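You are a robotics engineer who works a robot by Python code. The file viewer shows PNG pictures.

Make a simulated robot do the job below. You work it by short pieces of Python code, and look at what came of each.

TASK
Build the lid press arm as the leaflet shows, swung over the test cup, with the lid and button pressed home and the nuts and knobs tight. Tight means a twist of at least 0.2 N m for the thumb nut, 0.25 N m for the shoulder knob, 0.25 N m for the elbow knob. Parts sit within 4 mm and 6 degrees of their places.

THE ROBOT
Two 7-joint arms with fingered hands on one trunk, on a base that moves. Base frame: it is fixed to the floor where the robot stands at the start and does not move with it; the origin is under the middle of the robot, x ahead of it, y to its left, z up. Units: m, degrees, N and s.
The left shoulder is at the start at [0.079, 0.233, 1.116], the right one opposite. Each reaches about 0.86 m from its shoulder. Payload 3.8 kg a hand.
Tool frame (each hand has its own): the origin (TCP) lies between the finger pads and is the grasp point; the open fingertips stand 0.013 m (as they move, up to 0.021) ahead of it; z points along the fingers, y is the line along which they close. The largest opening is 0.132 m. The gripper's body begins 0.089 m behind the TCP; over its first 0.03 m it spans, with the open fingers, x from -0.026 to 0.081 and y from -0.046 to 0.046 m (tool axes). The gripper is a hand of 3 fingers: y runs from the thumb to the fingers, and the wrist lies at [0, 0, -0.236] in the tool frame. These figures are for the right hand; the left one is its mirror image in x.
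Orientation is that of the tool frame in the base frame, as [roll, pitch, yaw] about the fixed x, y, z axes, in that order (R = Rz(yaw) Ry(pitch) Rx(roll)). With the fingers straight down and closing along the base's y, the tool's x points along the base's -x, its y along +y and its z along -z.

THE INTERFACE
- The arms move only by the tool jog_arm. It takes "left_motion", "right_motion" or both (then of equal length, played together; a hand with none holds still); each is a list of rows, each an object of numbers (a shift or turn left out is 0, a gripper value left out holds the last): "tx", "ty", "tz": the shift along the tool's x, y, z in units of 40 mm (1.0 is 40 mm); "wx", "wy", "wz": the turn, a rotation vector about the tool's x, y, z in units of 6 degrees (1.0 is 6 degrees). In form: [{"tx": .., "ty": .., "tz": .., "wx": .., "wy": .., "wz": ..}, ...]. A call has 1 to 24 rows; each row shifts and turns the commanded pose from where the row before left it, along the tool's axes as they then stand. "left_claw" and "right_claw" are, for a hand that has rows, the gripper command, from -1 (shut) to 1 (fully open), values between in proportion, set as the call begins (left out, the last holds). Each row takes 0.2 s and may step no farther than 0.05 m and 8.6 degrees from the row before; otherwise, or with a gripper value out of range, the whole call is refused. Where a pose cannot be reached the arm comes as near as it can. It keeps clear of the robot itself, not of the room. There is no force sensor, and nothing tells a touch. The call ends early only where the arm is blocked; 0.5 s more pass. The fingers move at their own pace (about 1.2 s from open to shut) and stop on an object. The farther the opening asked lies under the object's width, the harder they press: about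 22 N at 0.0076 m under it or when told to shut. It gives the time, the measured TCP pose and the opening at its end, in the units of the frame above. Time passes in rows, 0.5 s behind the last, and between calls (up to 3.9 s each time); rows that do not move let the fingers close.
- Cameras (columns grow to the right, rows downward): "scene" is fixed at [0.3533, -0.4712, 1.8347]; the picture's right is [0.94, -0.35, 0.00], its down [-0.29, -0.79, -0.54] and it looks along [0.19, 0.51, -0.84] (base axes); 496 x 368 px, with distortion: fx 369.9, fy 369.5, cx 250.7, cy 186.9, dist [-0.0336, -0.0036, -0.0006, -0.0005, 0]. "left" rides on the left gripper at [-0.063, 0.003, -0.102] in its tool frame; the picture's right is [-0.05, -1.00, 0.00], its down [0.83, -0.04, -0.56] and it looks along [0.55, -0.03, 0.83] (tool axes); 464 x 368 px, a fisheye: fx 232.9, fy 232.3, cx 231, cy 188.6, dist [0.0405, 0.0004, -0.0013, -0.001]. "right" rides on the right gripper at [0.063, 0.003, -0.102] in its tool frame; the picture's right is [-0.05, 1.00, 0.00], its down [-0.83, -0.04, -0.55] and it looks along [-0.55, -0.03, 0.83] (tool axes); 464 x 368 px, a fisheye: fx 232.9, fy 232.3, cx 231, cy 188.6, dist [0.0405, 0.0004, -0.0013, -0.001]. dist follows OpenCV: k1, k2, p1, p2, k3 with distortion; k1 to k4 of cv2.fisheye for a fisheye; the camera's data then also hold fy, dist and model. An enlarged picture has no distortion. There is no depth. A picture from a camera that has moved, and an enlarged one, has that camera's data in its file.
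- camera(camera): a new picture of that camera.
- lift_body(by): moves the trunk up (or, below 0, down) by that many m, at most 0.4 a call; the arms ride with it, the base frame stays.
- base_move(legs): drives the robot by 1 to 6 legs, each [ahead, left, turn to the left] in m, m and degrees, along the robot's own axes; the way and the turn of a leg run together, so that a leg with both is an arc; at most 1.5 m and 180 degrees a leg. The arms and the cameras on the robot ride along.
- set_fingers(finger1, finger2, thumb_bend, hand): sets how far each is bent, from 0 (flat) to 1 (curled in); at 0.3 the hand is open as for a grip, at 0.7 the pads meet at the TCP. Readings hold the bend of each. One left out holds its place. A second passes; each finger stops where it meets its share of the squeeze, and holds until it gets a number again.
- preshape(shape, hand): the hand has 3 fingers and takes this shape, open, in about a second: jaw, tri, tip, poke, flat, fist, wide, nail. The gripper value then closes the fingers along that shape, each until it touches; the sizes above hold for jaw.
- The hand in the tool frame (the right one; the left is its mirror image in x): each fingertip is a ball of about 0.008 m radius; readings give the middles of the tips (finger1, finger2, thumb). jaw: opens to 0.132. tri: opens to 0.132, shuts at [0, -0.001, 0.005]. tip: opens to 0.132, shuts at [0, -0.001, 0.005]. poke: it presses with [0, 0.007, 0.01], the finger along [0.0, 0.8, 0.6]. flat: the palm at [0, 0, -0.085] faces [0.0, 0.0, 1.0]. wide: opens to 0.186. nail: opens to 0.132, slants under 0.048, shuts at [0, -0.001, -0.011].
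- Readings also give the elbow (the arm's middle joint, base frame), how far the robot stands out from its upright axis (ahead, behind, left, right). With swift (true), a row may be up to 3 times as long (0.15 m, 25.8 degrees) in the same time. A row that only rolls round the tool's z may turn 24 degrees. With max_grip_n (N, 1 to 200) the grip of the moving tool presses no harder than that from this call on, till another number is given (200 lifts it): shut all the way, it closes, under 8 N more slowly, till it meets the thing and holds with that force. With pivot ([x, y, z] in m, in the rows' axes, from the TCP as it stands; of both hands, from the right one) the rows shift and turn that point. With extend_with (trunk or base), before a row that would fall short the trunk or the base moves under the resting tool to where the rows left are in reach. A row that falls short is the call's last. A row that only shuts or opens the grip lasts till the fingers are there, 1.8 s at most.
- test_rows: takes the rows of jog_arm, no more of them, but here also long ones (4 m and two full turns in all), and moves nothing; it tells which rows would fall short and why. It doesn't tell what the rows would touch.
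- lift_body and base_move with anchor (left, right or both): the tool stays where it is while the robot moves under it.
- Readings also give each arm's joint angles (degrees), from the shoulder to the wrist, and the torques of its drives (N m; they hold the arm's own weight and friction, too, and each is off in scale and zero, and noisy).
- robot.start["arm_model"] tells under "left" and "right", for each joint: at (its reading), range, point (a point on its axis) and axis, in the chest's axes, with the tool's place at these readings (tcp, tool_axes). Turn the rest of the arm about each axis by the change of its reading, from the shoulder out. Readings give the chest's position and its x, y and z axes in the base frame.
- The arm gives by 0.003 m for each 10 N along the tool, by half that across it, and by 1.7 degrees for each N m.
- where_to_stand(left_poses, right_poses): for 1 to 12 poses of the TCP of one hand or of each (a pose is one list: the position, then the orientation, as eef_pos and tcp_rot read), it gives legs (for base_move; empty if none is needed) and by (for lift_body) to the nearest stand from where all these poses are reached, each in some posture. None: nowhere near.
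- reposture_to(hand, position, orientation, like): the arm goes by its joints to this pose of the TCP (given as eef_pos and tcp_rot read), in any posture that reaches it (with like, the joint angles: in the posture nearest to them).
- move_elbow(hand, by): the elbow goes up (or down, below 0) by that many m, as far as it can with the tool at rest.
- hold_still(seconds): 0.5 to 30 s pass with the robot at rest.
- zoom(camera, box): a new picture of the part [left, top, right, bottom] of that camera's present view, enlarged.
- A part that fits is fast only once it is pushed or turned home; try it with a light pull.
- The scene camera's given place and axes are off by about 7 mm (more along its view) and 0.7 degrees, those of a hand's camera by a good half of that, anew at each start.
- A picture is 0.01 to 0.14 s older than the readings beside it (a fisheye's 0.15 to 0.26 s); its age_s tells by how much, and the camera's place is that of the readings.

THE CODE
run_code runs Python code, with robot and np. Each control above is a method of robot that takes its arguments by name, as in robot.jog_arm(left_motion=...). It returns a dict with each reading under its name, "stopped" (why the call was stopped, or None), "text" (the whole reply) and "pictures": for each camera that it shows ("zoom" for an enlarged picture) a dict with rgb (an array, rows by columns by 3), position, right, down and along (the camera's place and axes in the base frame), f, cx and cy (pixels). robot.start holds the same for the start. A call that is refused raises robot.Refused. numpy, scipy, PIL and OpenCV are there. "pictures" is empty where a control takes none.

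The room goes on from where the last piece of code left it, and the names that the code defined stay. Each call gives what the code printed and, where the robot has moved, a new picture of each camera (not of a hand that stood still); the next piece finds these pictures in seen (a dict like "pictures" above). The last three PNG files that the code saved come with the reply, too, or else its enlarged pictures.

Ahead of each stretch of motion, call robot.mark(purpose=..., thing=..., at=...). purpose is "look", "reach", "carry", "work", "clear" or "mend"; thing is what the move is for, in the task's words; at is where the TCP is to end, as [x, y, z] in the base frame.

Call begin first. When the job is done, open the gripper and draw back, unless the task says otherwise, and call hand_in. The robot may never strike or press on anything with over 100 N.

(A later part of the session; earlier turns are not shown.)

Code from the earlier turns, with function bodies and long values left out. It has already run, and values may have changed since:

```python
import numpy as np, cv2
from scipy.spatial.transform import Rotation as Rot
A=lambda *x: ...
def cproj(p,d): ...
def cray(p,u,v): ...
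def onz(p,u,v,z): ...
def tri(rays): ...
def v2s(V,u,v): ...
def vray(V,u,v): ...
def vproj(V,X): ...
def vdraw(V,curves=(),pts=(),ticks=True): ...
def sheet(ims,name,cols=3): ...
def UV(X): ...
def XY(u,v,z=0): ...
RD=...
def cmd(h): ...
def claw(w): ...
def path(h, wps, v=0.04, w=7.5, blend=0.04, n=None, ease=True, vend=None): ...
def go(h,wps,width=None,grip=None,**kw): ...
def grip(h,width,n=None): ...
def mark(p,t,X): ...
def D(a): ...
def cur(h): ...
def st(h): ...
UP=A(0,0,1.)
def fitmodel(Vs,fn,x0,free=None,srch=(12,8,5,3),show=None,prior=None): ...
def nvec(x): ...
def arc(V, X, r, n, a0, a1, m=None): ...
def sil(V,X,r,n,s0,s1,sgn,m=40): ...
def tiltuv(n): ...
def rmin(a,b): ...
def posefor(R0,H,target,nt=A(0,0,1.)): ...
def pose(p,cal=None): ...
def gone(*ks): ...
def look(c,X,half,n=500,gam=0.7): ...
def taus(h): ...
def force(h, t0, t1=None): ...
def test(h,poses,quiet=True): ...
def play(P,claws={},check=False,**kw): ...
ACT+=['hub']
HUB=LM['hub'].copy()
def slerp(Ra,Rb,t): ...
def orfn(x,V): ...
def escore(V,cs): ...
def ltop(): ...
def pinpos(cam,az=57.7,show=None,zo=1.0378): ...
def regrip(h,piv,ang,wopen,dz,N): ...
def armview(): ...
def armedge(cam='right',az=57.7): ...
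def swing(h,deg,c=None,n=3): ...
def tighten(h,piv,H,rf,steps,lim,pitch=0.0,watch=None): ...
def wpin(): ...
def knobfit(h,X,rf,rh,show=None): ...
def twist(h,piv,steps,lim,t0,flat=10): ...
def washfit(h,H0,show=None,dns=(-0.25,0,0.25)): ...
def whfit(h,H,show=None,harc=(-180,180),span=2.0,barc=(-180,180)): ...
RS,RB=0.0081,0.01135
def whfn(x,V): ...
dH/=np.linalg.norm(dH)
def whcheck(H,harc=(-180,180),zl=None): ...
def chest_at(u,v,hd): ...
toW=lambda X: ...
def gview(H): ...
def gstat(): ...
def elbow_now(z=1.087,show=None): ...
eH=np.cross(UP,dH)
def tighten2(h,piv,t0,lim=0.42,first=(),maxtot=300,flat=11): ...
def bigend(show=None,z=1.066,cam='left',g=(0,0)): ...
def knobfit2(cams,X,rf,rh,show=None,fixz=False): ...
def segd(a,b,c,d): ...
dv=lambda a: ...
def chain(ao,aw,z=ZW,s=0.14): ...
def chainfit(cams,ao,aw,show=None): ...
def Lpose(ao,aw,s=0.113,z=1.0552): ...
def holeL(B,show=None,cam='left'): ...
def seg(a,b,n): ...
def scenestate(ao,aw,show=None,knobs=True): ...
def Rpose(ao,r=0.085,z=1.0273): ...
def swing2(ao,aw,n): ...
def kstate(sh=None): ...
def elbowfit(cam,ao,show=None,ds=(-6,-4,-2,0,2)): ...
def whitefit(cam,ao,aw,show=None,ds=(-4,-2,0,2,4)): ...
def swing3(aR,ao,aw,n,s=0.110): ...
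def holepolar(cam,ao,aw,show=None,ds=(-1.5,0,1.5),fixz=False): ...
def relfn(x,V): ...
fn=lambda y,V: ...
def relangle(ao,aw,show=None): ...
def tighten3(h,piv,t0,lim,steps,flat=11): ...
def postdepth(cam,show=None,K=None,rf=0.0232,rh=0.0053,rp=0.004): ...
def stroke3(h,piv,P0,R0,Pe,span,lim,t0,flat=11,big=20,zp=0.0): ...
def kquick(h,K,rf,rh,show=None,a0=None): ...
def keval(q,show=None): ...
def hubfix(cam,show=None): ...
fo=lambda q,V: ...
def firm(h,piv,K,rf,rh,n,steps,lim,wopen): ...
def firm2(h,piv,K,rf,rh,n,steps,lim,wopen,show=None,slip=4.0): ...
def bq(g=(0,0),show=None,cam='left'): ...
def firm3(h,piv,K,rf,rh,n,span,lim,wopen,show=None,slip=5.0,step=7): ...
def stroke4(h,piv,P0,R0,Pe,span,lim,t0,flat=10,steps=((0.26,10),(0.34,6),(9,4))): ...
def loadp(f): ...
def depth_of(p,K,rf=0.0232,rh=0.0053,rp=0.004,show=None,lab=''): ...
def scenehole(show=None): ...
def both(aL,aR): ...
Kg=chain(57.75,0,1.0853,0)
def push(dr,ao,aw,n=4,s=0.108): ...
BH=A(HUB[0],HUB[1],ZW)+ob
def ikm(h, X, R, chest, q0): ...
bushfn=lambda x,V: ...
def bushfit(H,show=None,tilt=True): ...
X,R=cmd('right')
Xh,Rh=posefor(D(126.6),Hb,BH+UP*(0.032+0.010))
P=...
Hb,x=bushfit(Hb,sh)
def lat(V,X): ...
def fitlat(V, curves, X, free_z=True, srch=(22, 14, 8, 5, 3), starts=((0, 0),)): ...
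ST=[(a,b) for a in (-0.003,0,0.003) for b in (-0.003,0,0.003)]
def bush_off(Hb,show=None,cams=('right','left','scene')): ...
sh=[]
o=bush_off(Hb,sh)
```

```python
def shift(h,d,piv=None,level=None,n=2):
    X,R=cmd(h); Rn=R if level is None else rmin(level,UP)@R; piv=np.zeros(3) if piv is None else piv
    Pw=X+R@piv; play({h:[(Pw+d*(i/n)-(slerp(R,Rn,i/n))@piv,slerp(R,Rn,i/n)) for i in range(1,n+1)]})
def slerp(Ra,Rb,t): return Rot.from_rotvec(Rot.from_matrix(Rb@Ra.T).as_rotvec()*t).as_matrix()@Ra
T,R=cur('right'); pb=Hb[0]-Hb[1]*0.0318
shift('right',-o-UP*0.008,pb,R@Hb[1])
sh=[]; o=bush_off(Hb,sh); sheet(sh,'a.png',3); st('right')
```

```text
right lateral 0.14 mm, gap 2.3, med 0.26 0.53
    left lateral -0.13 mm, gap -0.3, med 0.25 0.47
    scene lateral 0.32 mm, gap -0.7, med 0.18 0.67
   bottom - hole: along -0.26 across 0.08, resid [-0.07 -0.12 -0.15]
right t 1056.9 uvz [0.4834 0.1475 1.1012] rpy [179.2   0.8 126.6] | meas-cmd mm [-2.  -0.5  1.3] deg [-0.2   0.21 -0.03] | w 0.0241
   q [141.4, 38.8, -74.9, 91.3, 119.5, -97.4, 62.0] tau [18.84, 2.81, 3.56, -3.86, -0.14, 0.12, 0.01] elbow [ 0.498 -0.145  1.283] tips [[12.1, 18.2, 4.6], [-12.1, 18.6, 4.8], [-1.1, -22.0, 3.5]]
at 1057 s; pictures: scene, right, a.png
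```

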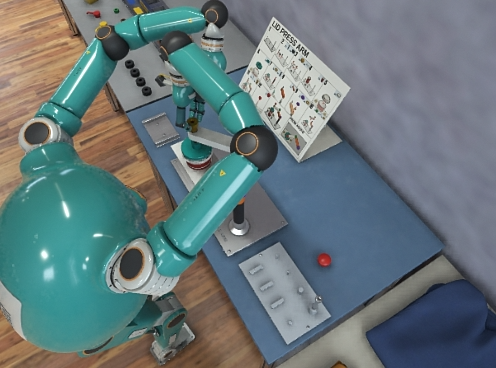

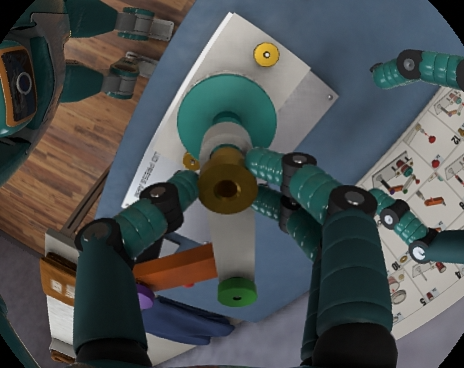

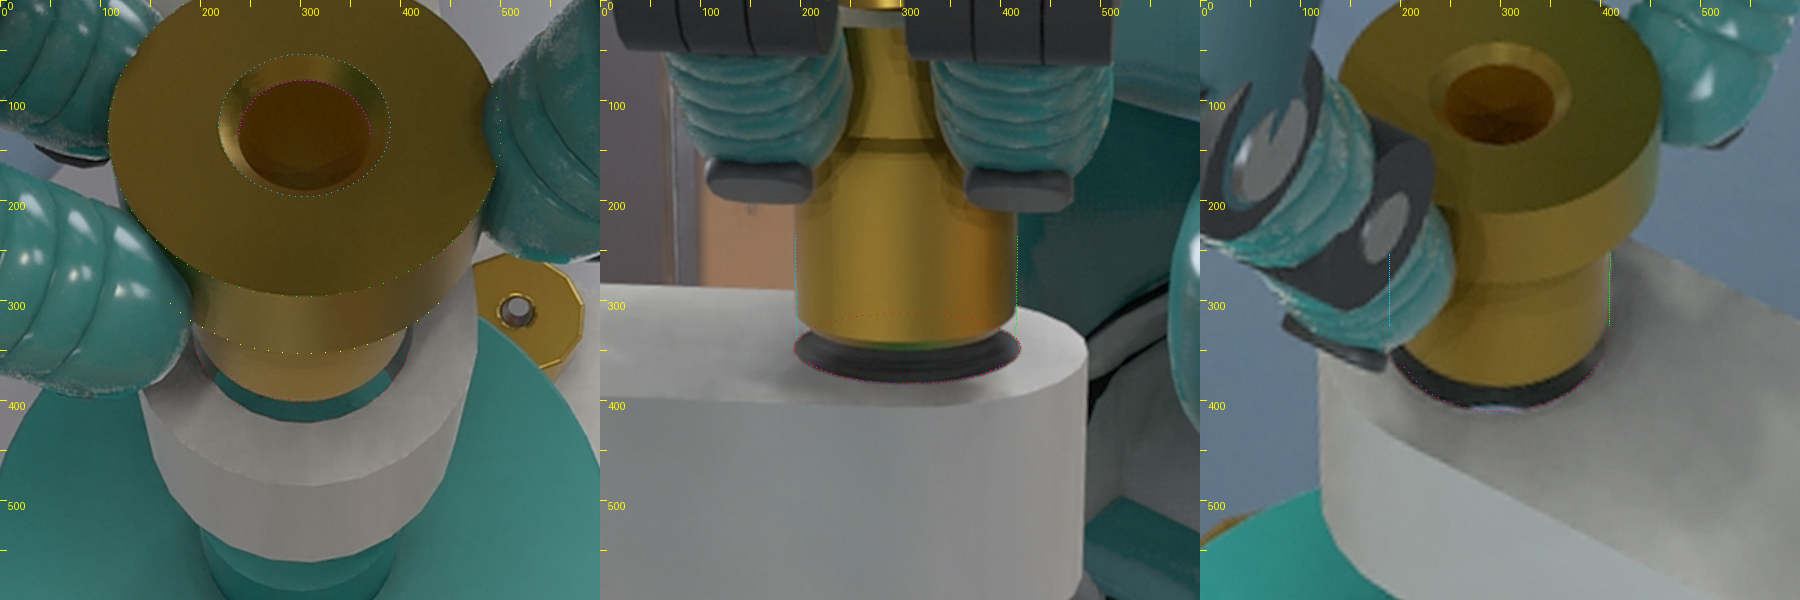

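```python
tR=taus('right'); X,R=cmd('right')
play({'right':[(X-UP*d+dH*0.0002,R) for d in (0.002,0.004,0.006)]}); F=force('right',tR); print(F,RD['right_width'])
if F[0][2]<5:
    X,R=cmd('right'); play({'right':[(X-UP*d,R) for d in (0.003,0.006,0.008)]}); print(force('right',tR),RD['right_width'])
sh=[]; Hb,x=bushfit(Hb,sh); VL=look('left',BH-UP*0.015,0.05,n=700); sh.append(VL['rgb']); sh.append(look('scene',BH-UP*0.01,0.05,n=600)['rgb']); sheet(sh,'a.png',3); st('right')
```

```text
(array([-0.5,  0.1,  3.8]), 0.0) 0.0247
(array([-4. , -2.6,  0.9]), -0.03) 0.0238
   bushing top [0.4818 0.1487 1.0942] tilt [-7.67  4.07] in tool [ 1.4  1.  -6.5] [ 0.126 -0.052 -0.991] med 0.90
right t 1058.7 uvz [0.4819 0.147  1.0877] rpy [179.2   0.6 126.7] | meas-cmd mm [-3.3 -1.1  1.8] deg [-0.07  0.38  0.1 ] | w 0.0238
   q [140.5, 39.1, -76.2, 93.2, 119.0, -95.2, 62.4] tau [18.79, 3.16, 3.05, -4.64, -1.21, 0.57, -0.02] elbow [ 0.501 -0.146  1.282] tips [[13.0, 14.8, 4.7], [-12.7, 14.2, 3.7], [-1.1, -22.0, 3.5]]
at 1059 s; pictures: scene, right
```

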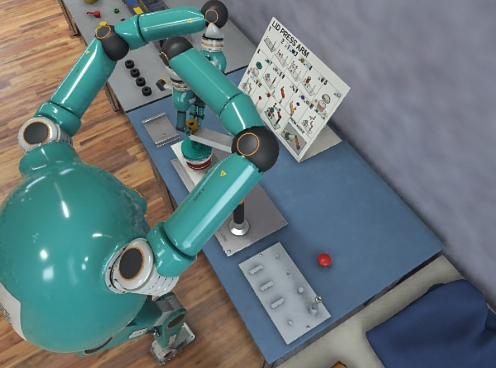

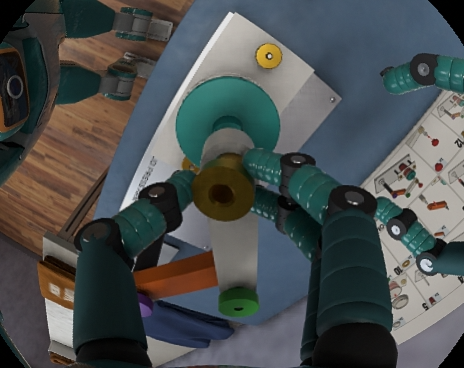

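View /workdir/runs/start0/a.png

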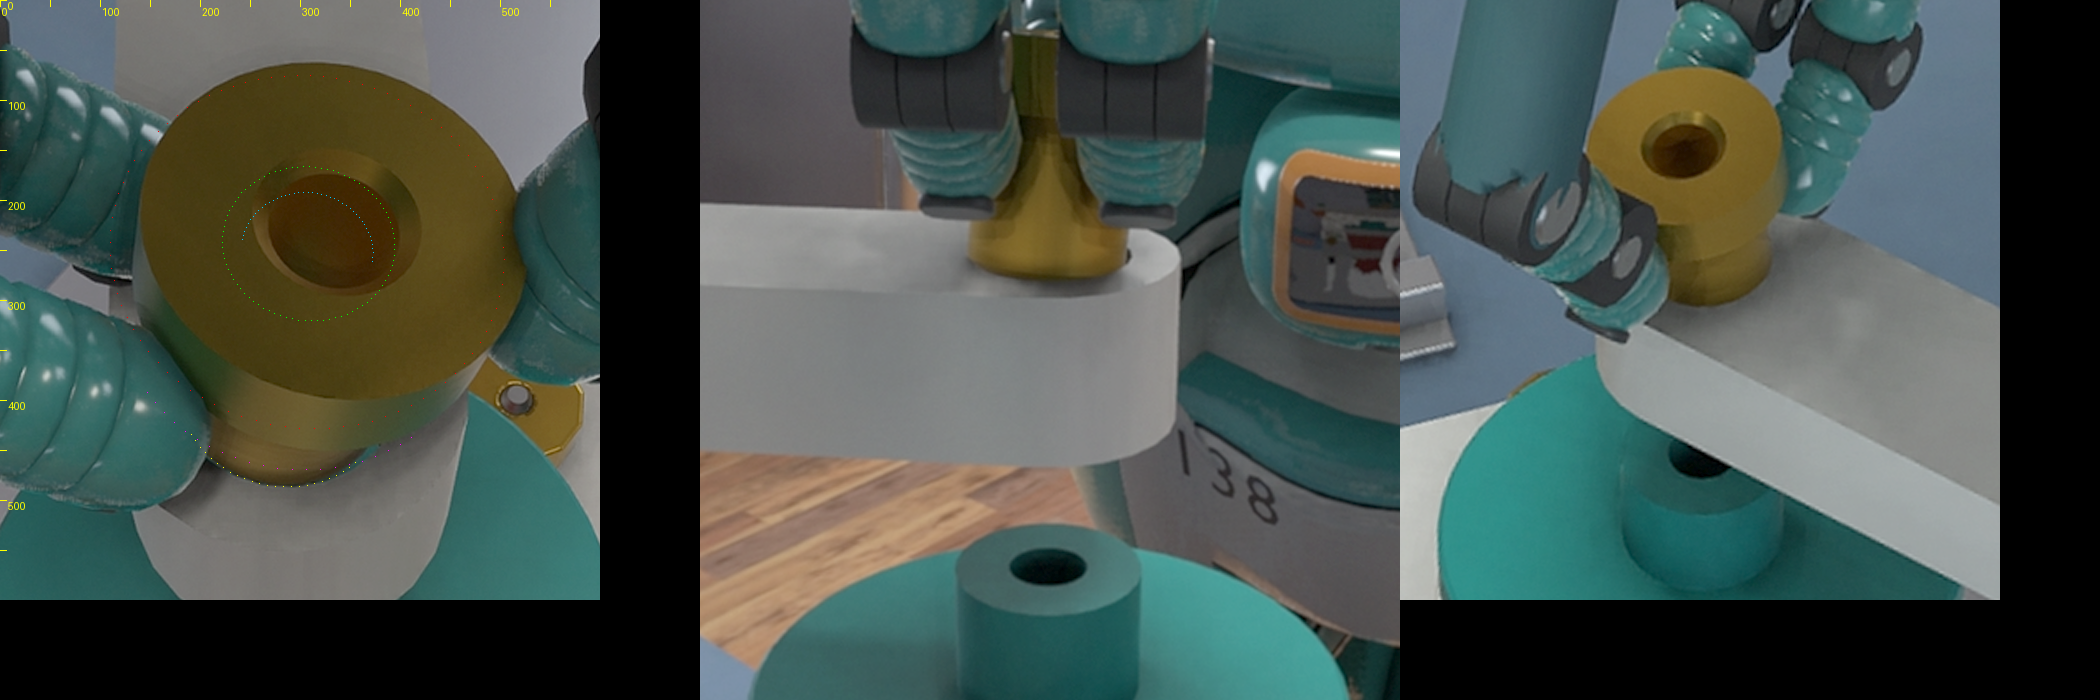

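```python
def bushfn2(x,V):
    n=nvec(x); X=x[:3]; c=V['src']['cam']
    if c=='left': return [sil(V,X,0.011,n,0.027,0.031,1),sil(V,X,0.011,n,0.027,0.031,-1),arc(V,X-n*0.0318,0.0106,n,-65,65)]
    cs=[arc(V,X,0.016,n,-150,150) if c=='right' else arc(V,X,0.016,n,-30,250),arc(V,X,0.007,n,-180,180),arc(V,X-n*0.0015,0.0054,n,90,270),arc(V,X-n*0.0102,0.016,n,-30,45)]
    return cs
def bushfit2(cam,X0,show=None,tilts=((0,0),),dzs=(0,)):
    V=look(cam,X0-UP*0.008,0.03,n=600); rs=[]
    for tu,tv in tilts:
        nn=XY(np.tan(np.radians(tu)),np.tan(np.radians(tv)),1)
        for dz in dzs: rs.append(fitmodel([V],bushfn2,[*(X0+UP*dz),nn[0],nn[1]],srch=(30,22,14,8,5,3)))
    x,m=max(rs,key=lambda r:escore(V,bushfn2(r[0],V)))
    if show is not None: show.append(vdraw(V,bushfn2(x,V)))
    print('   ',cam,'top',UV(x[:3]),'tilt',tiltuv(nvec(x)),'bottom',UV(x[:3]-nvec(x)*0.0318),'med %.2f'%m); return x
sh=[]; X0=BH+UP*0.031+eH*0.004
tl=[(-8,-6),(-12,-9),(-10,-2),(-6,-10),(-15,-5)]
xr=bushfit2('right',X0,sh,tl,(-0.002,0.002)); xs=bushfit2('scene',X0,sh,tl,(-0.002,0.002))
print(UV(BH)); T,R=cur('right'); Hb=(R.T@(xr[:3]-T),R.T@nvec(xr)); print((Hb[0]*1000).round(1),Hb[1].round(3))
def lefthole(show=None):
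    V=look('left',BH-UP*0.028,0.04,n=700)
    s1,m1,c1,e=fitlat(V,lambda X,V:[sil(V,X,0.0179,UP,0.003,0.021,1),arc(V,X-UP*0.024,0.0179,UP,5,70),arc(V,X,0.0179,UP,5,80)],BH,starts=ST)
    s2,m2,c2,e2=fitlat(V,lambda X,V:[arc(V,X,0.014,UP,-180,180),arc(V,X,0.0057,UP,-180,180),sil(V,X,0.014,UP,0.002,0.012,1),sil(V,X,0.014,UP,0.002,0.012,-1)],HUB,starts=ST)
    if show is not None: show.append(cv2.resize(vdraw(V,c1+c2),(600,600)))
    off=(BH+e*s1[0]-HUB-e2*s2[0])@e; print('    left: arm end - hub lateral %.2f (along %.2f) height %.2f med %.2f %.2f'%(off*1000,off*(e@dH)*1000,(s1[1]-s2[1])*1000,m1,m2)); return off,e
lefthole(sh); Kg2,ag=knobfit2(['right'],Kg,0.0194,0.0043,None,fixz=False)
sheet(sh,'a.png',3)
```

```text
right top [0.4807 0.146  1.0949] tilt [-9.81 -2.12] bottom [0.4861 0.1472 1.0635] med 0.30
    scene top [0.4827 0.1503 1.0927] tilt [-9.19 -3.83] bottom [0.4878 0.1524 1.0614] med 0.51
[0.4847 0.1477 1.0673]
[-0.1 -1.5 -7.2] [ 0.063 -0.145 -0.987]
    left: arm end - hub lateral 0.57 (along 0.57) height -0.01 med 0.25 0.48
   knob top [0.5707 0.0321 1.0814] angle to table 29.8 med 0.62
at 1059 s; pictures: a.png
```

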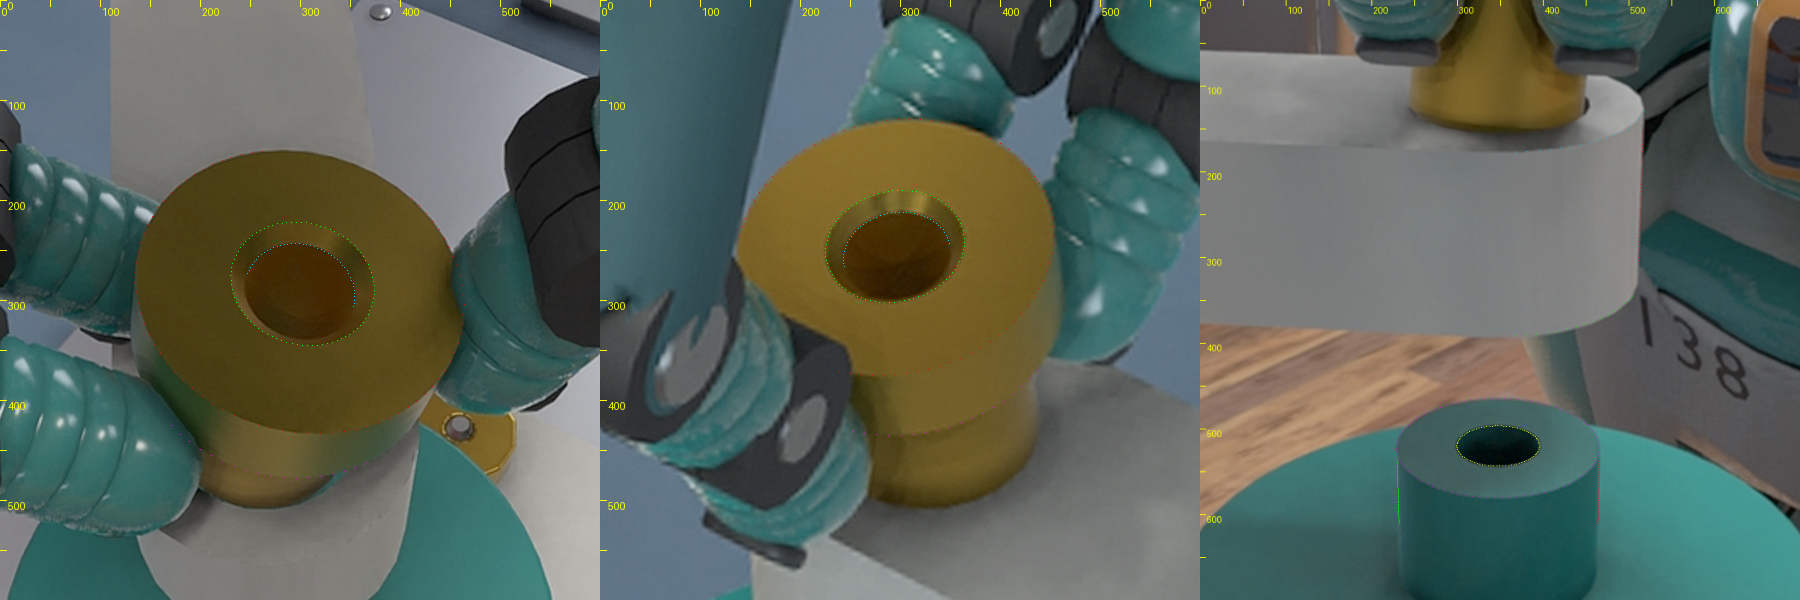

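```python
import inspect
import dis
T,R=cur('right'); Xt=T+R@Hb[0]
print(UV(T), UV(Xt), tiltuv(R@Hb[1]))
Vs=[look(c,BH+UP*0.012,0.045,n=600) for c in ['right','left','scene']]
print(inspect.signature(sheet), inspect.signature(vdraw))
sheet([vdraw(V,[]) for V in Vs],'a.png') if 'name' in str(inspect.signature(sheet)) or len(inspect.signature(sheet).parameters)>1 else None
```

```text
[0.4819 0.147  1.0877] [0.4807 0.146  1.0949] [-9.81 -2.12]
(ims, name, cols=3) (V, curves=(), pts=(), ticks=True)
at 1059 s; pictures: a.png
```

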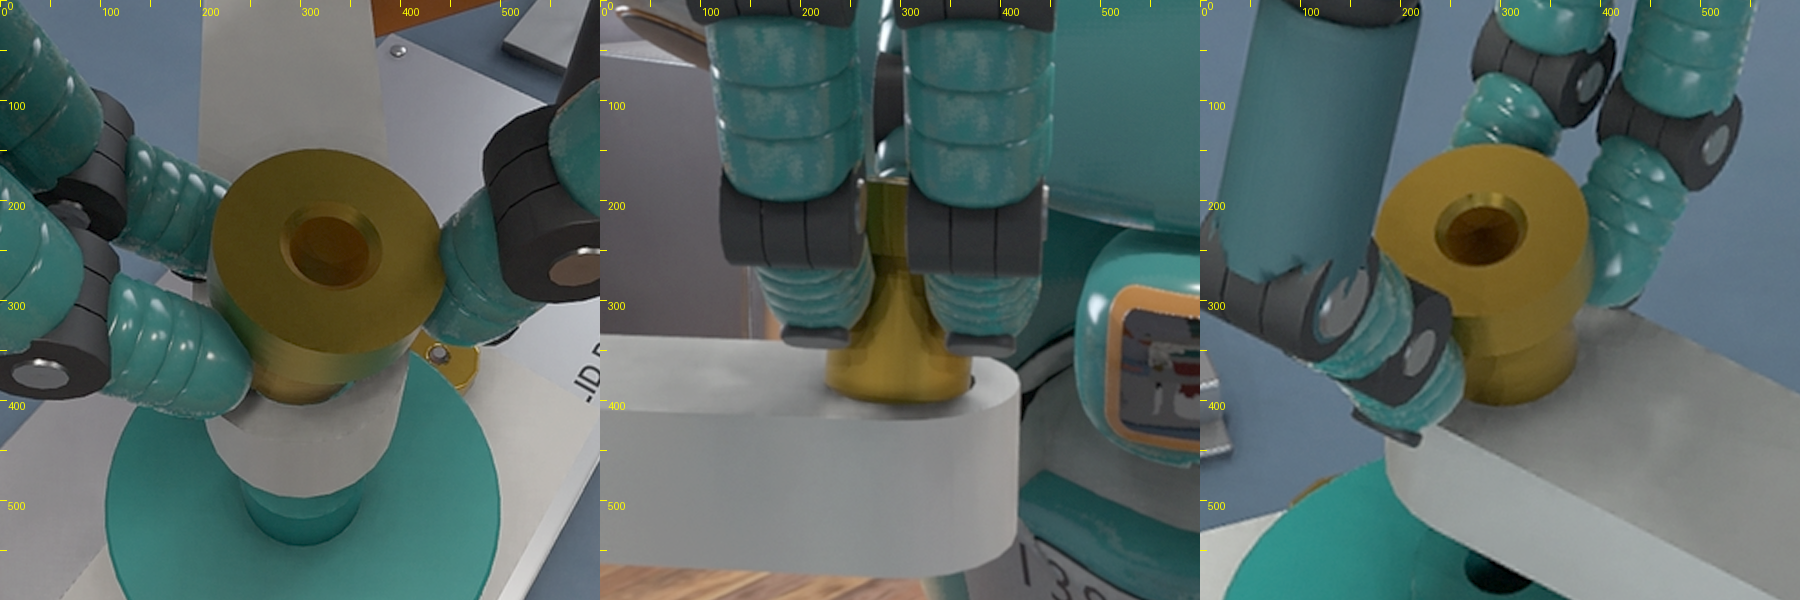

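```python
T,R=cur('right')
mark('mend','brass bushing',T+UP*0.006)
X,Rc=cmd('right')
foot=Hb[0]-Hb[1]*0.0318
n_w=R@Hb[1]
Rn=rmin(n_w,UP)@Rc; Pw=X+Rc@foot
d=UP*0.0065+XY(-0.001,0,0)
rows=[]
for i,(a,b) in enumerate([(0.45,0.15),(0.8,0.55),(0.95,0.85),(1,1)]):
    Ri=slerp(Rc,Rn,b); rows.append((Pw+d*a-Ri@foot,Ri))
print(test('right',rows))
play({'right':rows})
st('right')
T,R=cur('right'); Xt=T+R@Hb[0]
show=[]
xr=bushfit2('right',Xt,show,tilts=((0,0),(3,0),(-3,0)),dzs=(0,0.002,-0.002))
xs=bushfit2('scene',Xt,show,tilts=((0,0),(3,0),(-3,0)),dzs=(0,0.002,-0.002))
show.append(vdraw(look('left',BH+UP*0.012,0.035,n=600),[]))
sheet(show,'a.png')
```

```text
True
right t 1059.8 uvz [0.4881 0.1497 1.0952] rpy [-171.7   -3.5  126.3] | meas-cmd mm [-0.3  0.7  2.4] deg [-0.04  0.27 -0.07] | w 0.0177
   q [137.9, 36.6, -75.1, 83.1, 125.1, -100.7, 56.9] tau [20.48, 2.92, 3.69, -3.03, 0.13, -0.06, 0.03] elbow [ 0.505 -0.136  1.265] tips [[12.0, 12.8, 4.7], [-12.2, 13.9, 3.8], [0.2, -16.1, 2.6]]
    right top [0.489  0.1446 1.0881] tilt [-1.19  6.89] bottom [0.4896 0.1408 1.0565] med 0.84
    scene top [0.5364 0.2915 0.9496] tilt [-0.36 -3.56] bottom [0.5366 0.2935 0.9179] med 0.80
at 1060 s; pictures: scene, right, a.png
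```

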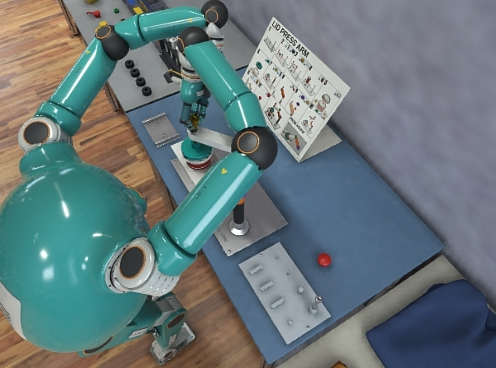

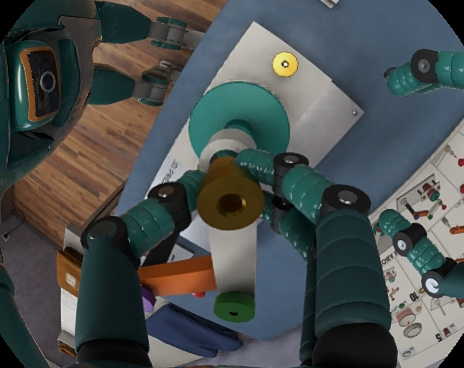

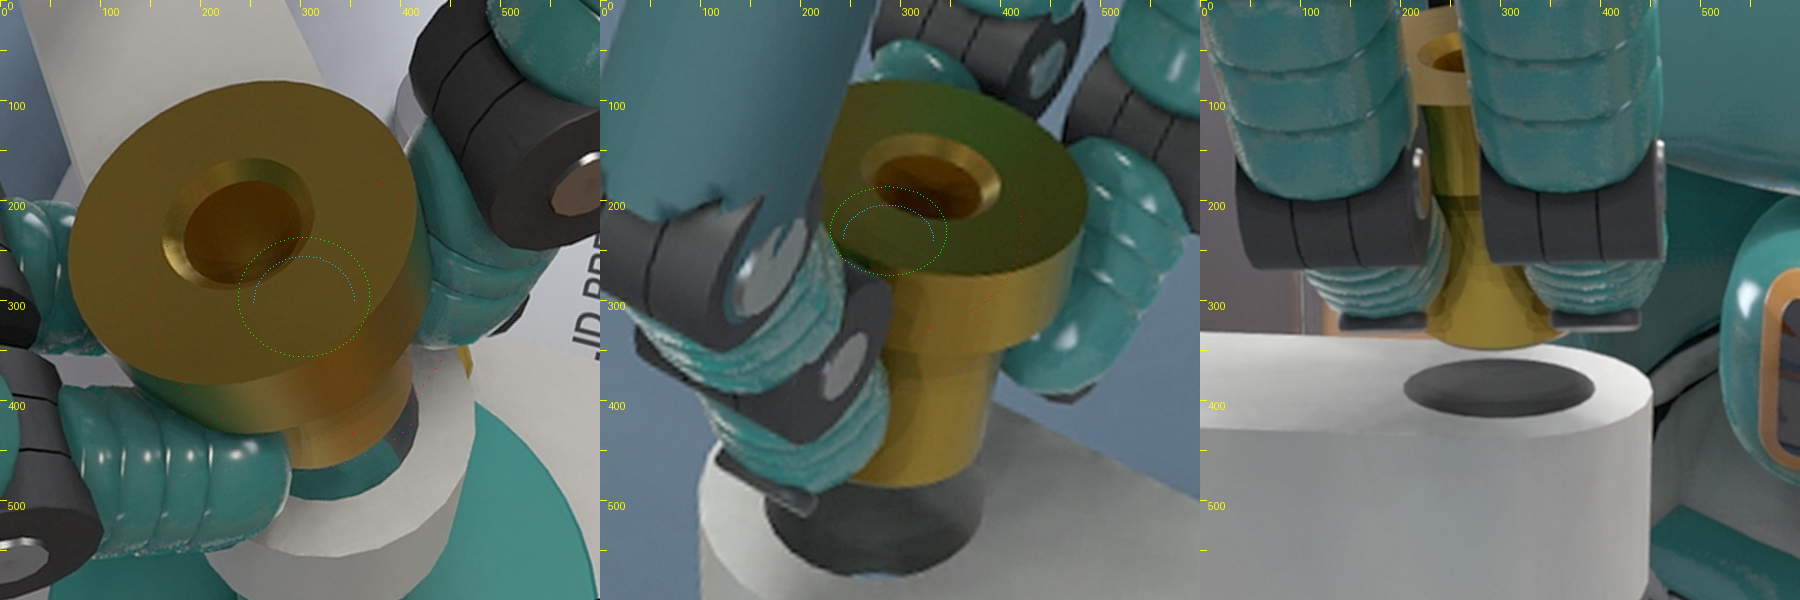

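```python
T,R=cur('right')
V=look('right',T+R@A(0,0,-0.008),0.035,n=600)
Vs_=look('scene',T+R@A(0,0,-0.008),0.035,n=600)
sheet([vdraw(V,[]),vdraw(Vs_,[])],'a.png')
st('right')
```

```text
(Vs, fn, x0, free=None, srch=(12, 8, 5, 3), show=None, prior=None)
right t 1059.8 uvz [0.4881 0.1497 1.0952] rpy [-171.7   -3.5  126.3] | meas-cmd mm [-0.3  0.7  2.4] deg [-0.04  0.27 -0.07] | w 0.0177
   q [137.9, 36.6, -75.1, 83.1, 125.1, -100.7, 56.9] tau [20.48, 2.92, 3.69, -3.03, 0.13, -0.06, 0.03] elbow [ 0.505 -0.136  1.265] tips [[12.0, 12.8, 4.7], [-12.2, 13.9, 3.8], [0.2, -16.1, 2.6]]
at 1060 s; pictures: a.png
```

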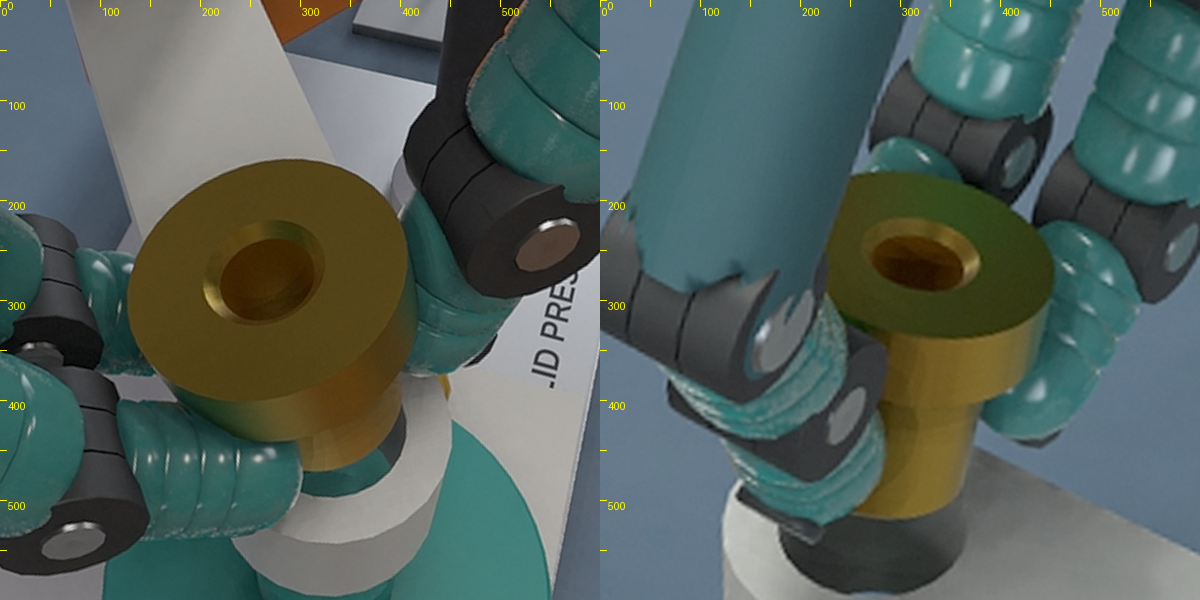

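```python
print(V.keys()); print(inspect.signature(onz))
def ray(V,px):
    a=onz(V,px,1.0) if True else None
    return a
try:
    a1=onz(V,(265,272),1.10); a2=onz(V,(265,272),1.11); b1=onz(Vs_,(321,255),1.10); b2=onz(Vs_,(321,255),1.11)
    print(UV(a1),UV(a2),UV(b1),UV(b2))
except Exception as e: print(e)
```

```text
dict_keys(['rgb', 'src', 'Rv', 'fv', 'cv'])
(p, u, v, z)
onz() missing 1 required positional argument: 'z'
at 1060 s; pictures: none, as the robot has not moved
```

```python
def tri2(pairs):
    Aa=np.zeros((3,3)); b=np.zeros(3)
    for V_,(u,v) in pairs:
        p1=onz(V_,u,v,1.10); p2=onz(V_,u,v,1.00); d=(p2-p1)/np.linalg.norm(p2-p1); M=np.eye(3)-np.outer(d,d); Aa+=M; b+=M@p1
    return np.linalg.solve(Aa,b)
X0=tri2([(V,(265,272)),(Vs_,(321,255))]); print(UV(X0))
show=[]
tl=((0,0),(8,5),(12,0),(5,10),(12,10))
xr=bushfit2('right',X0,show,tilts=tl,dzs=(0,0.002,-0.002))
xs=bushfit2('scene',X0,show,tilts=tl,dzs=(0,))
sheet(show,'a.png')
```

```text
Traceback (most recent call last):
  File "code331", line 7, in <module>
    X0=tri2([(V,(265,272)),(Vs_,(321,255))]); print(UV(X0))
  File "code331", line 5, in tri2
    p1=onz(V_,u,v,1.10); p2=onz(V_,u,v,1.00); d=(p2-p1)/np.linalg.norm(p2-p1); M=np.eye(3)-np.outer(d,d); Aa+=M; b+=M@p1
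TypeError: ray() takes 2 positional arguments but 3 were given
at 1060 s; pictures: none, as the robot has not moved
```

```python
import types
dis.dis(onz)
print(V['src'].keys(), V['Rv'], V['fv'], V['cv'])
import gc
cands=[o for o in gc.get_objects() if isinstance(o,types.FunctionType) and o.__name__=='ray']
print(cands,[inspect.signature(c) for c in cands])
```

```text
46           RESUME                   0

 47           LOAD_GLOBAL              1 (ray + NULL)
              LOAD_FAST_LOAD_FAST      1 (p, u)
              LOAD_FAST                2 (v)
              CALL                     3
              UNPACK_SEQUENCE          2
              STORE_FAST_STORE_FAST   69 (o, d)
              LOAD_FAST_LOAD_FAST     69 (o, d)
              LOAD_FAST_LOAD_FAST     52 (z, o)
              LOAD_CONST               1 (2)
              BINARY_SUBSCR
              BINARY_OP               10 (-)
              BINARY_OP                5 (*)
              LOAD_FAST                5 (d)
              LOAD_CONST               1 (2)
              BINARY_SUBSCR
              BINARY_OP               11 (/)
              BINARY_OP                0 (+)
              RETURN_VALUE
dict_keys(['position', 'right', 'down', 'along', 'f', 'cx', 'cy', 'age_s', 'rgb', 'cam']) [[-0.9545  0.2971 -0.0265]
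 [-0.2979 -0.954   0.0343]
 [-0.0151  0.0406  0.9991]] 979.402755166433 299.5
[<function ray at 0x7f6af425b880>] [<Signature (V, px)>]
at 1060 s; pictures: none, as the robot has not moved
```

```python
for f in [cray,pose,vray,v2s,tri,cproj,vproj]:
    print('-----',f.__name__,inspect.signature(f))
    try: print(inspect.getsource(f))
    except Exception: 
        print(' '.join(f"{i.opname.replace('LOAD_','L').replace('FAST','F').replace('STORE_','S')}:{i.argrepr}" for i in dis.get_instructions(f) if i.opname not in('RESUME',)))
```

```text
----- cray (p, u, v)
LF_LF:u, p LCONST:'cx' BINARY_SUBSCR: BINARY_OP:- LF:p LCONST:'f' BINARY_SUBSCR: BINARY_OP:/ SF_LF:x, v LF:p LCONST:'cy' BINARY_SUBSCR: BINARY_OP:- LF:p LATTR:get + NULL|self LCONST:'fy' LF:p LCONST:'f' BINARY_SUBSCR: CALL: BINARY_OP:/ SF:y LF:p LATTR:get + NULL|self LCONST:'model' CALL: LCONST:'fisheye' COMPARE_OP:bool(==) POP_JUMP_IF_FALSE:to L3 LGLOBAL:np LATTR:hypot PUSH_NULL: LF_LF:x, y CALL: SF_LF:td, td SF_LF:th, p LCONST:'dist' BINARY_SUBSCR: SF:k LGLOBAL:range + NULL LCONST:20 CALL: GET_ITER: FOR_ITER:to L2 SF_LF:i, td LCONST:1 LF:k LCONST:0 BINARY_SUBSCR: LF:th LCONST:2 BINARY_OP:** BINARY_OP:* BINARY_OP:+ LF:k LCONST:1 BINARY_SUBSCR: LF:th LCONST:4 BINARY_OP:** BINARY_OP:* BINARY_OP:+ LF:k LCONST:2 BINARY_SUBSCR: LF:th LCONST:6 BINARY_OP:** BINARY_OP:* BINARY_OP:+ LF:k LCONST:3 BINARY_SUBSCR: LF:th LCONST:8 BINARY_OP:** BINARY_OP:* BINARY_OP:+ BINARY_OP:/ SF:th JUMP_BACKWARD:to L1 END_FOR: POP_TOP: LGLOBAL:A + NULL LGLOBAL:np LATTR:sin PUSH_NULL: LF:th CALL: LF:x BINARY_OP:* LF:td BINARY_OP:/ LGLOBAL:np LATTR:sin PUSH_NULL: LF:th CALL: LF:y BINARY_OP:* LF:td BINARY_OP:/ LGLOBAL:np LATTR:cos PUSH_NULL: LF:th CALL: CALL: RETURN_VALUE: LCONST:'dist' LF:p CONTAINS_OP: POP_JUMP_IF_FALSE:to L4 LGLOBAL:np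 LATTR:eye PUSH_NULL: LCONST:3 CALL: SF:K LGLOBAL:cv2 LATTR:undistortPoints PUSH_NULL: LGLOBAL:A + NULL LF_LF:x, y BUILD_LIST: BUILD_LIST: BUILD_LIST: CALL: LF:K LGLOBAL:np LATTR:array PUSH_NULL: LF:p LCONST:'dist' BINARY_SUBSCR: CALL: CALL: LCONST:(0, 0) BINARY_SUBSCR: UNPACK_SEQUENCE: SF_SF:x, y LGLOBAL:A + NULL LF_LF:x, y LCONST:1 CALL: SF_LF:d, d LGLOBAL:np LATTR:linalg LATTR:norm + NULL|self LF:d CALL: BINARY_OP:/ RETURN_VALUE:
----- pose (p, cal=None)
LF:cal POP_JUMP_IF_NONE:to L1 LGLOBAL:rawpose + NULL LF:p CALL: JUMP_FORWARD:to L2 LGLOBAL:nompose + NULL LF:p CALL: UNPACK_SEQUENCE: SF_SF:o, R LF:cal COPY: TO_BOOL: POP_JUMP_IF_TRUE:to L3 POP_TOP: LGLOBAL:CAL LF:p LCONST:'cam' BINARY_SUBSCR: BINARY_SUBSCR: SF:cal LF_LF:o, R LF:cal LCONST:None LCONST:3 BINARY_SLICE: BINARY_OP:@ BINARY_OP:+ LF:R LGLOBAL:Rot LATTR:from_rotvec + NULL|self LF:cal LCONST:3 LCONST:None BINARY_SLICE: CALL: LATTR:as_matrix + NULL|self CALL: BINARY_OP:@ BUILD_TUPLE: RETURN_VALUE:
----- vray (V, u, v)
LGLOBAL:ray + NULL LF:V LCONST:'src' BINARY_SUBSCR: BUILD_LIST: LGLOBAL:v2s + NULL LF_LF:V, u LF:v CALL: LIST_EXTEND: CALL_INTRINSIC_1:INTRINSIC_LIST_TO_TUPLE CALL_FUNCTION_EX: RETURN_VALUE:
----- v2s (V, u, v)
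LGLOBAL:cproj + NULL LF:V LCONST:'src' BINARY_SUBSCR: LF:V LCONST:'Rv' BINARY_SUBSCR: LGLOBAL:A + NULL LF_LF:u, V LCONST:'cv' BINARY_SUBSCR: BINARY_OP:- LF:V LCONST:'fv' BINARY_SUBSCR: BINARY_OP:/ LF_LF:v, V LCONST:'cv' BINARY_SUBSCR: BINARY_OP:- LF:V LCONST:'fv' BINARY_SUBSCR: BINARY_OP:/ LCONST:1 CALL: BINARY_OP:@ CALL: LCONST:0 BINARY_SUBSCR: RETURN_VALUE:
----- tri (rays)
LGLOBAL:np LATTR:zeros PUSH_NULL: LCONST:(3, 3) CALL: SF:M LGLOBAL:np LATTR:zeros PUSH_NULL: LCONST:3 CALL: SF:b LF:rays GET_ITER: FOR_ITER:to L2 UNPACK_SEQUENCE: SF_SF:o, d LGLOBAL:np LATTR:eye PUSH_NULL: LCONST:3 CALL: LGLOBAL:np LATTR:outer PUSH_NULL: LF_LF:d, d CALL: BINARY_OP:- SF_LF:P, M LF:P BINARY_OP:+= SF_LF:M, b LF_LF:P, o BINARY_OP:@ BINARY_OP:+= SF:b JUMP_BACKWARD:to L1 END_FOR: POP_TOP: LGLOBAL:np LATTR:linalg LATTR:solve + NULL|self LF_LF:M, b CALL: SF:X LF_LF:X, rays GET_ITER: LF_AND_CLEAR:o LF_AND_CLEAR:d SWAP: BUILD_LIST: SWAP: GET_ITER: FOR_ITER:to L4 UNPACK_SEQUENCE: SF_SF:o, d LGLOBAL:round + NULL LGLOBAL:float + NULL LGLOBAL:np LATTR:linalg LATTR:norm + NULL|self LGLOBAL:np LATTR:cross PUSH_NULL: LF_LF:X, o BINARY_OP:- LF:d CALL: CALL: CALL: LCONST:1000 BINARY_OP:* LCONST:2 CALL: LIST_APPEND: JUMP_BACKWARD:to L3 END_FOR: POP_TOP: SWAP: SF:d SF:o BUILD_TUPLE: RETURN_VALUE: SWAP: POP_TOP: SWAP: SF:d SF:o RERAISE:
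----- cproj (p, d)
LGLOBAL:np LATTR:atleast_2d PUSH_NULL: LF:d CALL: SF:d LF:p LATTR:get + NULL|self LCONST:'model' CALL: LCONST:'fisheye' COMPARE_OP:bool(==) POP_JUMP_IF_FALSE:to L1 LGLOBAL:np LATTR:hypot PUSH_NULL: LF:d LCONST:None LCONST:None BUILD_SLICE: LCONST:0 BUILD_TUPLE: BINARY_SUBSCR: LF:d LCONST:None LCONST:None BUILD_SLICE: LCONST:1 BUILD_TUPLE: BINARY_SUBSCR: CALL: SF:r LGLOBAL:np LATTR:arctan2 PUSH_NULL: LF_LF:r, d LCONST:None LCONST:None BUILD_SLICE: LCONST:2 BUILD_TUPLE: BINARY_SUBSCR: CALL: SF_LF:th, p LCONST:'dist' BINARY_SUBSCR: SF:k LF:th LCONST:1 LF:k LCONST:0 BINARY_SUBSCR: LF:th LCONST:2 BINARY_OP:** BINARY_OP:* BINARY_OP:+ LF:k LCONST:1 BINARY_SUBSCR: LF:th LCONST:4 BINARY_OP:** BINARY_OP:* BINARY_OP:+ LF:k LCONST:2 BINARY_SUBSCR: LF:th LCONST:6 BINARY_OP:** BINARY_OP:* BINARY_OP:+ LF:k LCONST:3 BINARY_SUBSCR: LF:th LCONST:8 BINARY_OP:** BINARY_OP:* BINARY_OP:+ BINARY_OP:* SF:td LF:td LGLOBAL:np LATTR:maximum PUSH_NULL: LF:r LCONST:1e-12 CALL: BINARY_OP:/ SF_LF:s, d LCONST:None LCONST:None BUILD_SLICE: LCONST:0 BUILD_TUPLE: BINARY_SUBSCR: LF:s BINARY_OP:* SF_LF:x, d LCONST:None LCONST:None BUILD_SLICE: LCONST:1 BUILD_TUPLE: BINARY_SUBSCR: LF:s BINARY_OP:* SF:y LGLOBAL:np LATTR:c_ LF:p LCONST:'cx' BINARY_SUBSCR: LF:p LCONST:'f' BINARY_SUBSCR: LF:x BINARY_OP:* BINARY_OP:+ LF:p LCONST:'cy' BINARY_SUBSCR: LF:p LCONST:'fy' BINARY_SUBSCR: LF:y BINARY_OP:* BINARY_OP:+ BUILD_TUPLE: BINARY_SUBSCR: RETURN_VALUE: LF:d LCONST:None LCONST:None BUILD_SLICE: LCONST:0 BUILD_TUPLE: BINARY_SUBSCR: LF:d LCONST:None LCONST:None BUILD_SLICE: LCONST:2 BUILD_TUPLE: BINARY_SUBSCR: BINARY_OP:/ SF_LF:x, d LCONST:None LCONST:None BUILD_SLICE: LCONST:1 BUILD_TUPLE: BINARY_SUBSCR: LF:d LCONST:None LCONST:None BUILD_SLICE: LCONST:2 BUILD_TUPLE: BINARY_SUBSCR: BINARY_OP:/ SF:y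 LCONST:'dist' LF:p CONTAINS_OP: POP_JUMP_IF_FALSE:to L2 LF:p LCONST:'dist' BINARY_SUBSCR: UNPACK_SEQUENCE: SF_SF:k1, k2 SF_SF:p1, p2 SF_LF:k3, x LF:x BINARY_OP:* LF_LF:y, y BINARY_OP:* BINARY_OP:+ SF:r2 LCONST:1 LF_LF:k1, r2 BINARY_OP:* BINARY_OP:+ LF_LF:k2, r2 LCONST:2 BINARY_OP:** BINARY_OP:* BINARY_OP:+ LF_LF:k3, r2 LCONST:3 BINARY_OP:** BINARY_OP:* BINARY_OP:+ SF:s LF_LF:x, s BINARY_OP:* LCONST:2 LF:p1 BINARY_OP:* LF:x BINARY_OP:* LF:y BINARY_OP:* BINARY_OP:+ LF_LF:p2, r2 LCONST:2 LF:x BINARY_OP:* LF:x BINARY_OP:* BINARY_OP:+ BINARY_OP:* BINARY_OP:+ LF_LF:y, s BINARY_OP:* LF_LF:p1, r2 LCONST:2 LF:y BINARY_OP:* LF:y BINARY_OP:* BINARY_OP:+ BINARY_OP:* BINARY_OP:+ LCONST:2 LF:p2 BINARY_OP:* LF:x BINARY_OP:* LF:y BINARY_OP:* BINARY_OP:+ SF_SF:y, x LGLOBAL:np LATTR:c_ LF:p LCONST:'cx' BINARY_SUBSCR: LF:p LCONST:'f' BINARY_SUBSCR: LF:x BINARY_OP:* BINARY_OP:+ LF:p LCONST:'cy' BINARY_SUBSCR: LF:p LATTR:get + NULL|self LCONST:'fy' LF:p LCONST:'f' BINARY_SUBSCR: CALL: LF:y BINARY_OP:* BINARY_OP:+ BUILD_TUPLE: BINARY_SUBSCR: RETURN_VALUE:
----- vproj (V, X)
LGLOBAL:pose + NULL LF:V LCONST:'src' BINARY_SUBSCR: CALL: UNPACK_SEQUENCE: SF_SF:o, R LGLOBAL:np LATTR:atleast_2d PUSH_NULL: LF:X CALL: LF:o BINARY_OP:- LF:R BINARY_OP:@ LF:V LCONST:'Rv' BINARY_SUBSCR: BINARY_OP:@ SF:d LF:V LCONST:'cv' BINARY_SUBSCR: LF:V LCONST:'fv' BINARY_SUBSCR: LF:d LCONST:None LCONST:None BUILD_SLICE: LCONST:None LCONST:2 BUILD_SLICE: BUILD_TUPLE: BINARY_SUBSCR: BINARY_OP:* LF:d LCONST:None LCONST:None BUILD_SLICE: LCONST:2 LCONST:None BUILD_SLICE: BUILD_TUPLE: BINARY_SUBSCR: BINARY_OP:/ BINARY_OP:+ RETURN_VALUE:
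at 1060 s; pictures: none, as the robot has not moved
```

```python
def ray(p,u,v):
    o,R_=pose(p); return o,R_@cray(p,u,v)
X0,res=tri([vray(V,265,272),vray(Vs_,321,255)]); print(UV(X0),res, vproj(V,X0), vproj(Vs_,X0))
show=[]
tl=((0,0),(8,5),(12,0),(5,10),(12,10))
xr=bushfit2('right',X0,show,tilts=tl,dzs=(0,0.002,-0.002))
xs=bushfit2('scene',X0,show,tilts=tl,dzs=(0,))
sheet(show,'a.png')
```

```text
[0.4927 0.1511 1.1085] [0.34, 0.34] [[267.7004 273.3052]] [[323.654  253.8687]]
    right top [0.4931 0.1517 1.1097] tilt [12.29  5.07] bottom [0.4863 0.149  1.0787] med 0.27
    scene top [0.4937 0.1558 1.1035] tilt [12.32  4.69] bottom [0.4869 0.1533 1.0726] med 0.48
at 1060 s; pictures: a.png
```

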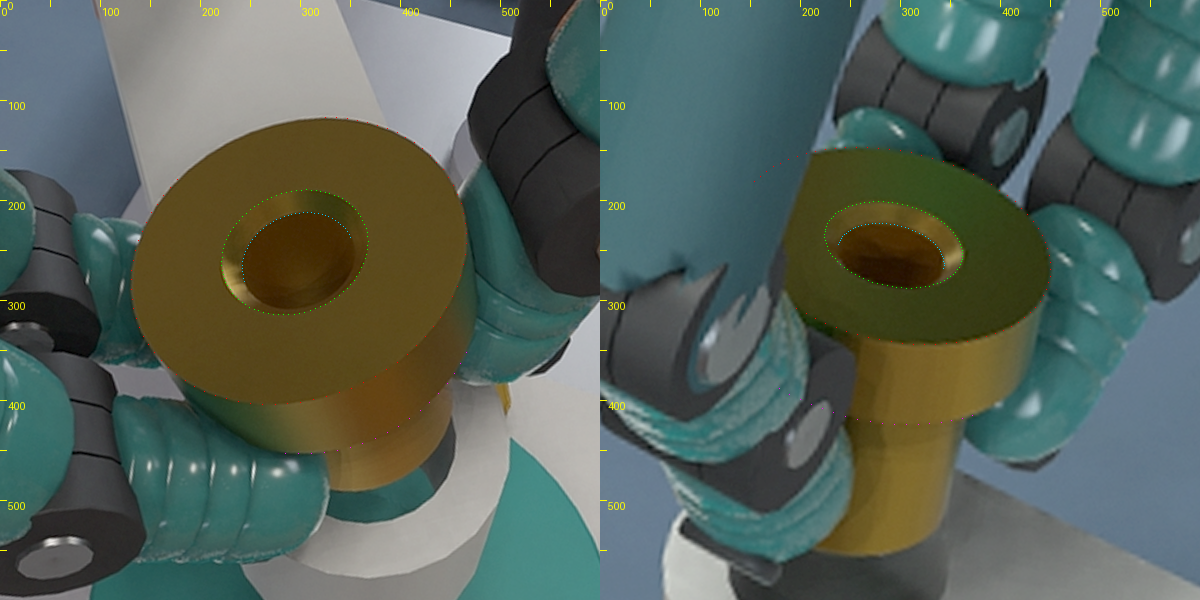

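```python
T,R=cur('right')
Hb=(R.T@(xr[:3]-T),R.T@nvec(xr)); print(Hb)
foot=Hb[0]-Hb[1]*0.0318; print('foot tool',foot*1000)
X,Rc=cmd('right')
Rn=rmin(R@Hb[1],UP)@Rc
Fw=T+R@foot; d=(BH+UP*0.0055)-Fw
print('d',UV(d)*1000)
Pw=X+Rc@foot
rows=[]
for a in (0.15,0.45,0.75,0.93,1):
    Ri=slerp(Rc,Rn,a); rows.append((Pw+d*a**1.5-Ri@foot,Ri))
print(test('right',rows))
mark('mend','brass bushing',rows[-1][0])
play({'right':rows})
st('right')
T,R=cur('right'); Xt=T+R@Hb[0]
show=[]
xr=bushfit2('right',Xt,show,tilts=((0,0),(3,0),(-3,0)),dzs=(0,))
xs=bushfit2('scene',Xt,show,tilts=((0,0),(3,0),(-3,0)),dzs=(0,))
Hb=(R.T@(xr[:3]-T),R.T@nvec(xr)); print(Hb)
o=bush_off(Hb,show)
sheet(show,'a.png')
```

```text
(array([-0.0004,  0.0031, -0.0151]), array([ 0.004 ,  0.0794, -0.9968]))
foot tool [-0.5447  0.5267 16.5917]
d [-1.6042 -1.292  -5.9388]
True
right t 1061.2 uvz [0.481  0.1446 1.0885] rpy [175.4  -0.2 126.7] | meas-cmd mm [-2.3 -1.7  1.7] deg [ 0.01  0.21 -0.11] | w 0.0177
   q [140.0, 41.4, -74.8, 97.8, 116.3, -92.7, 64.6] tau [18.7, 3.11, 4.03, -3.06, -0.13, 0.1, -0.04] elbow [ 0.501 -0.163  1.284] tips [[12.0, 12.8, 4.7], [-12.2, 13.9, 3.8], [0.2, -16.1, 2.6]]
    right top [0.4828 0.1453 1.1039] tilt [-0.03 -0.06] bottom [0.4829 0.1454 1.0721] med 0.26
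    scene top [0.4852 0.1509 1.0977] tilt [-0.02 -0.42] bottom [0.4852 0.1512 1.0659] med 0.37
(array([-0.0004,  0.0032, -0.0152]), array([ 0.0035,  0.0797, -0.9968]))
    right lateral 1.60 mm, gap 4.7, med 0.27 0.26
    left lateral 0.00 mm, gap -1.4, med 0.27 0.53
    scene lateral -0.47 mm, gap 4.8, med 0.55 0.83
   bottom - hole: along -0.30 across 1.51, resid [-0.07 -0.12 -0.14]
at 1061 s; pictures: scene, right, a.png
```

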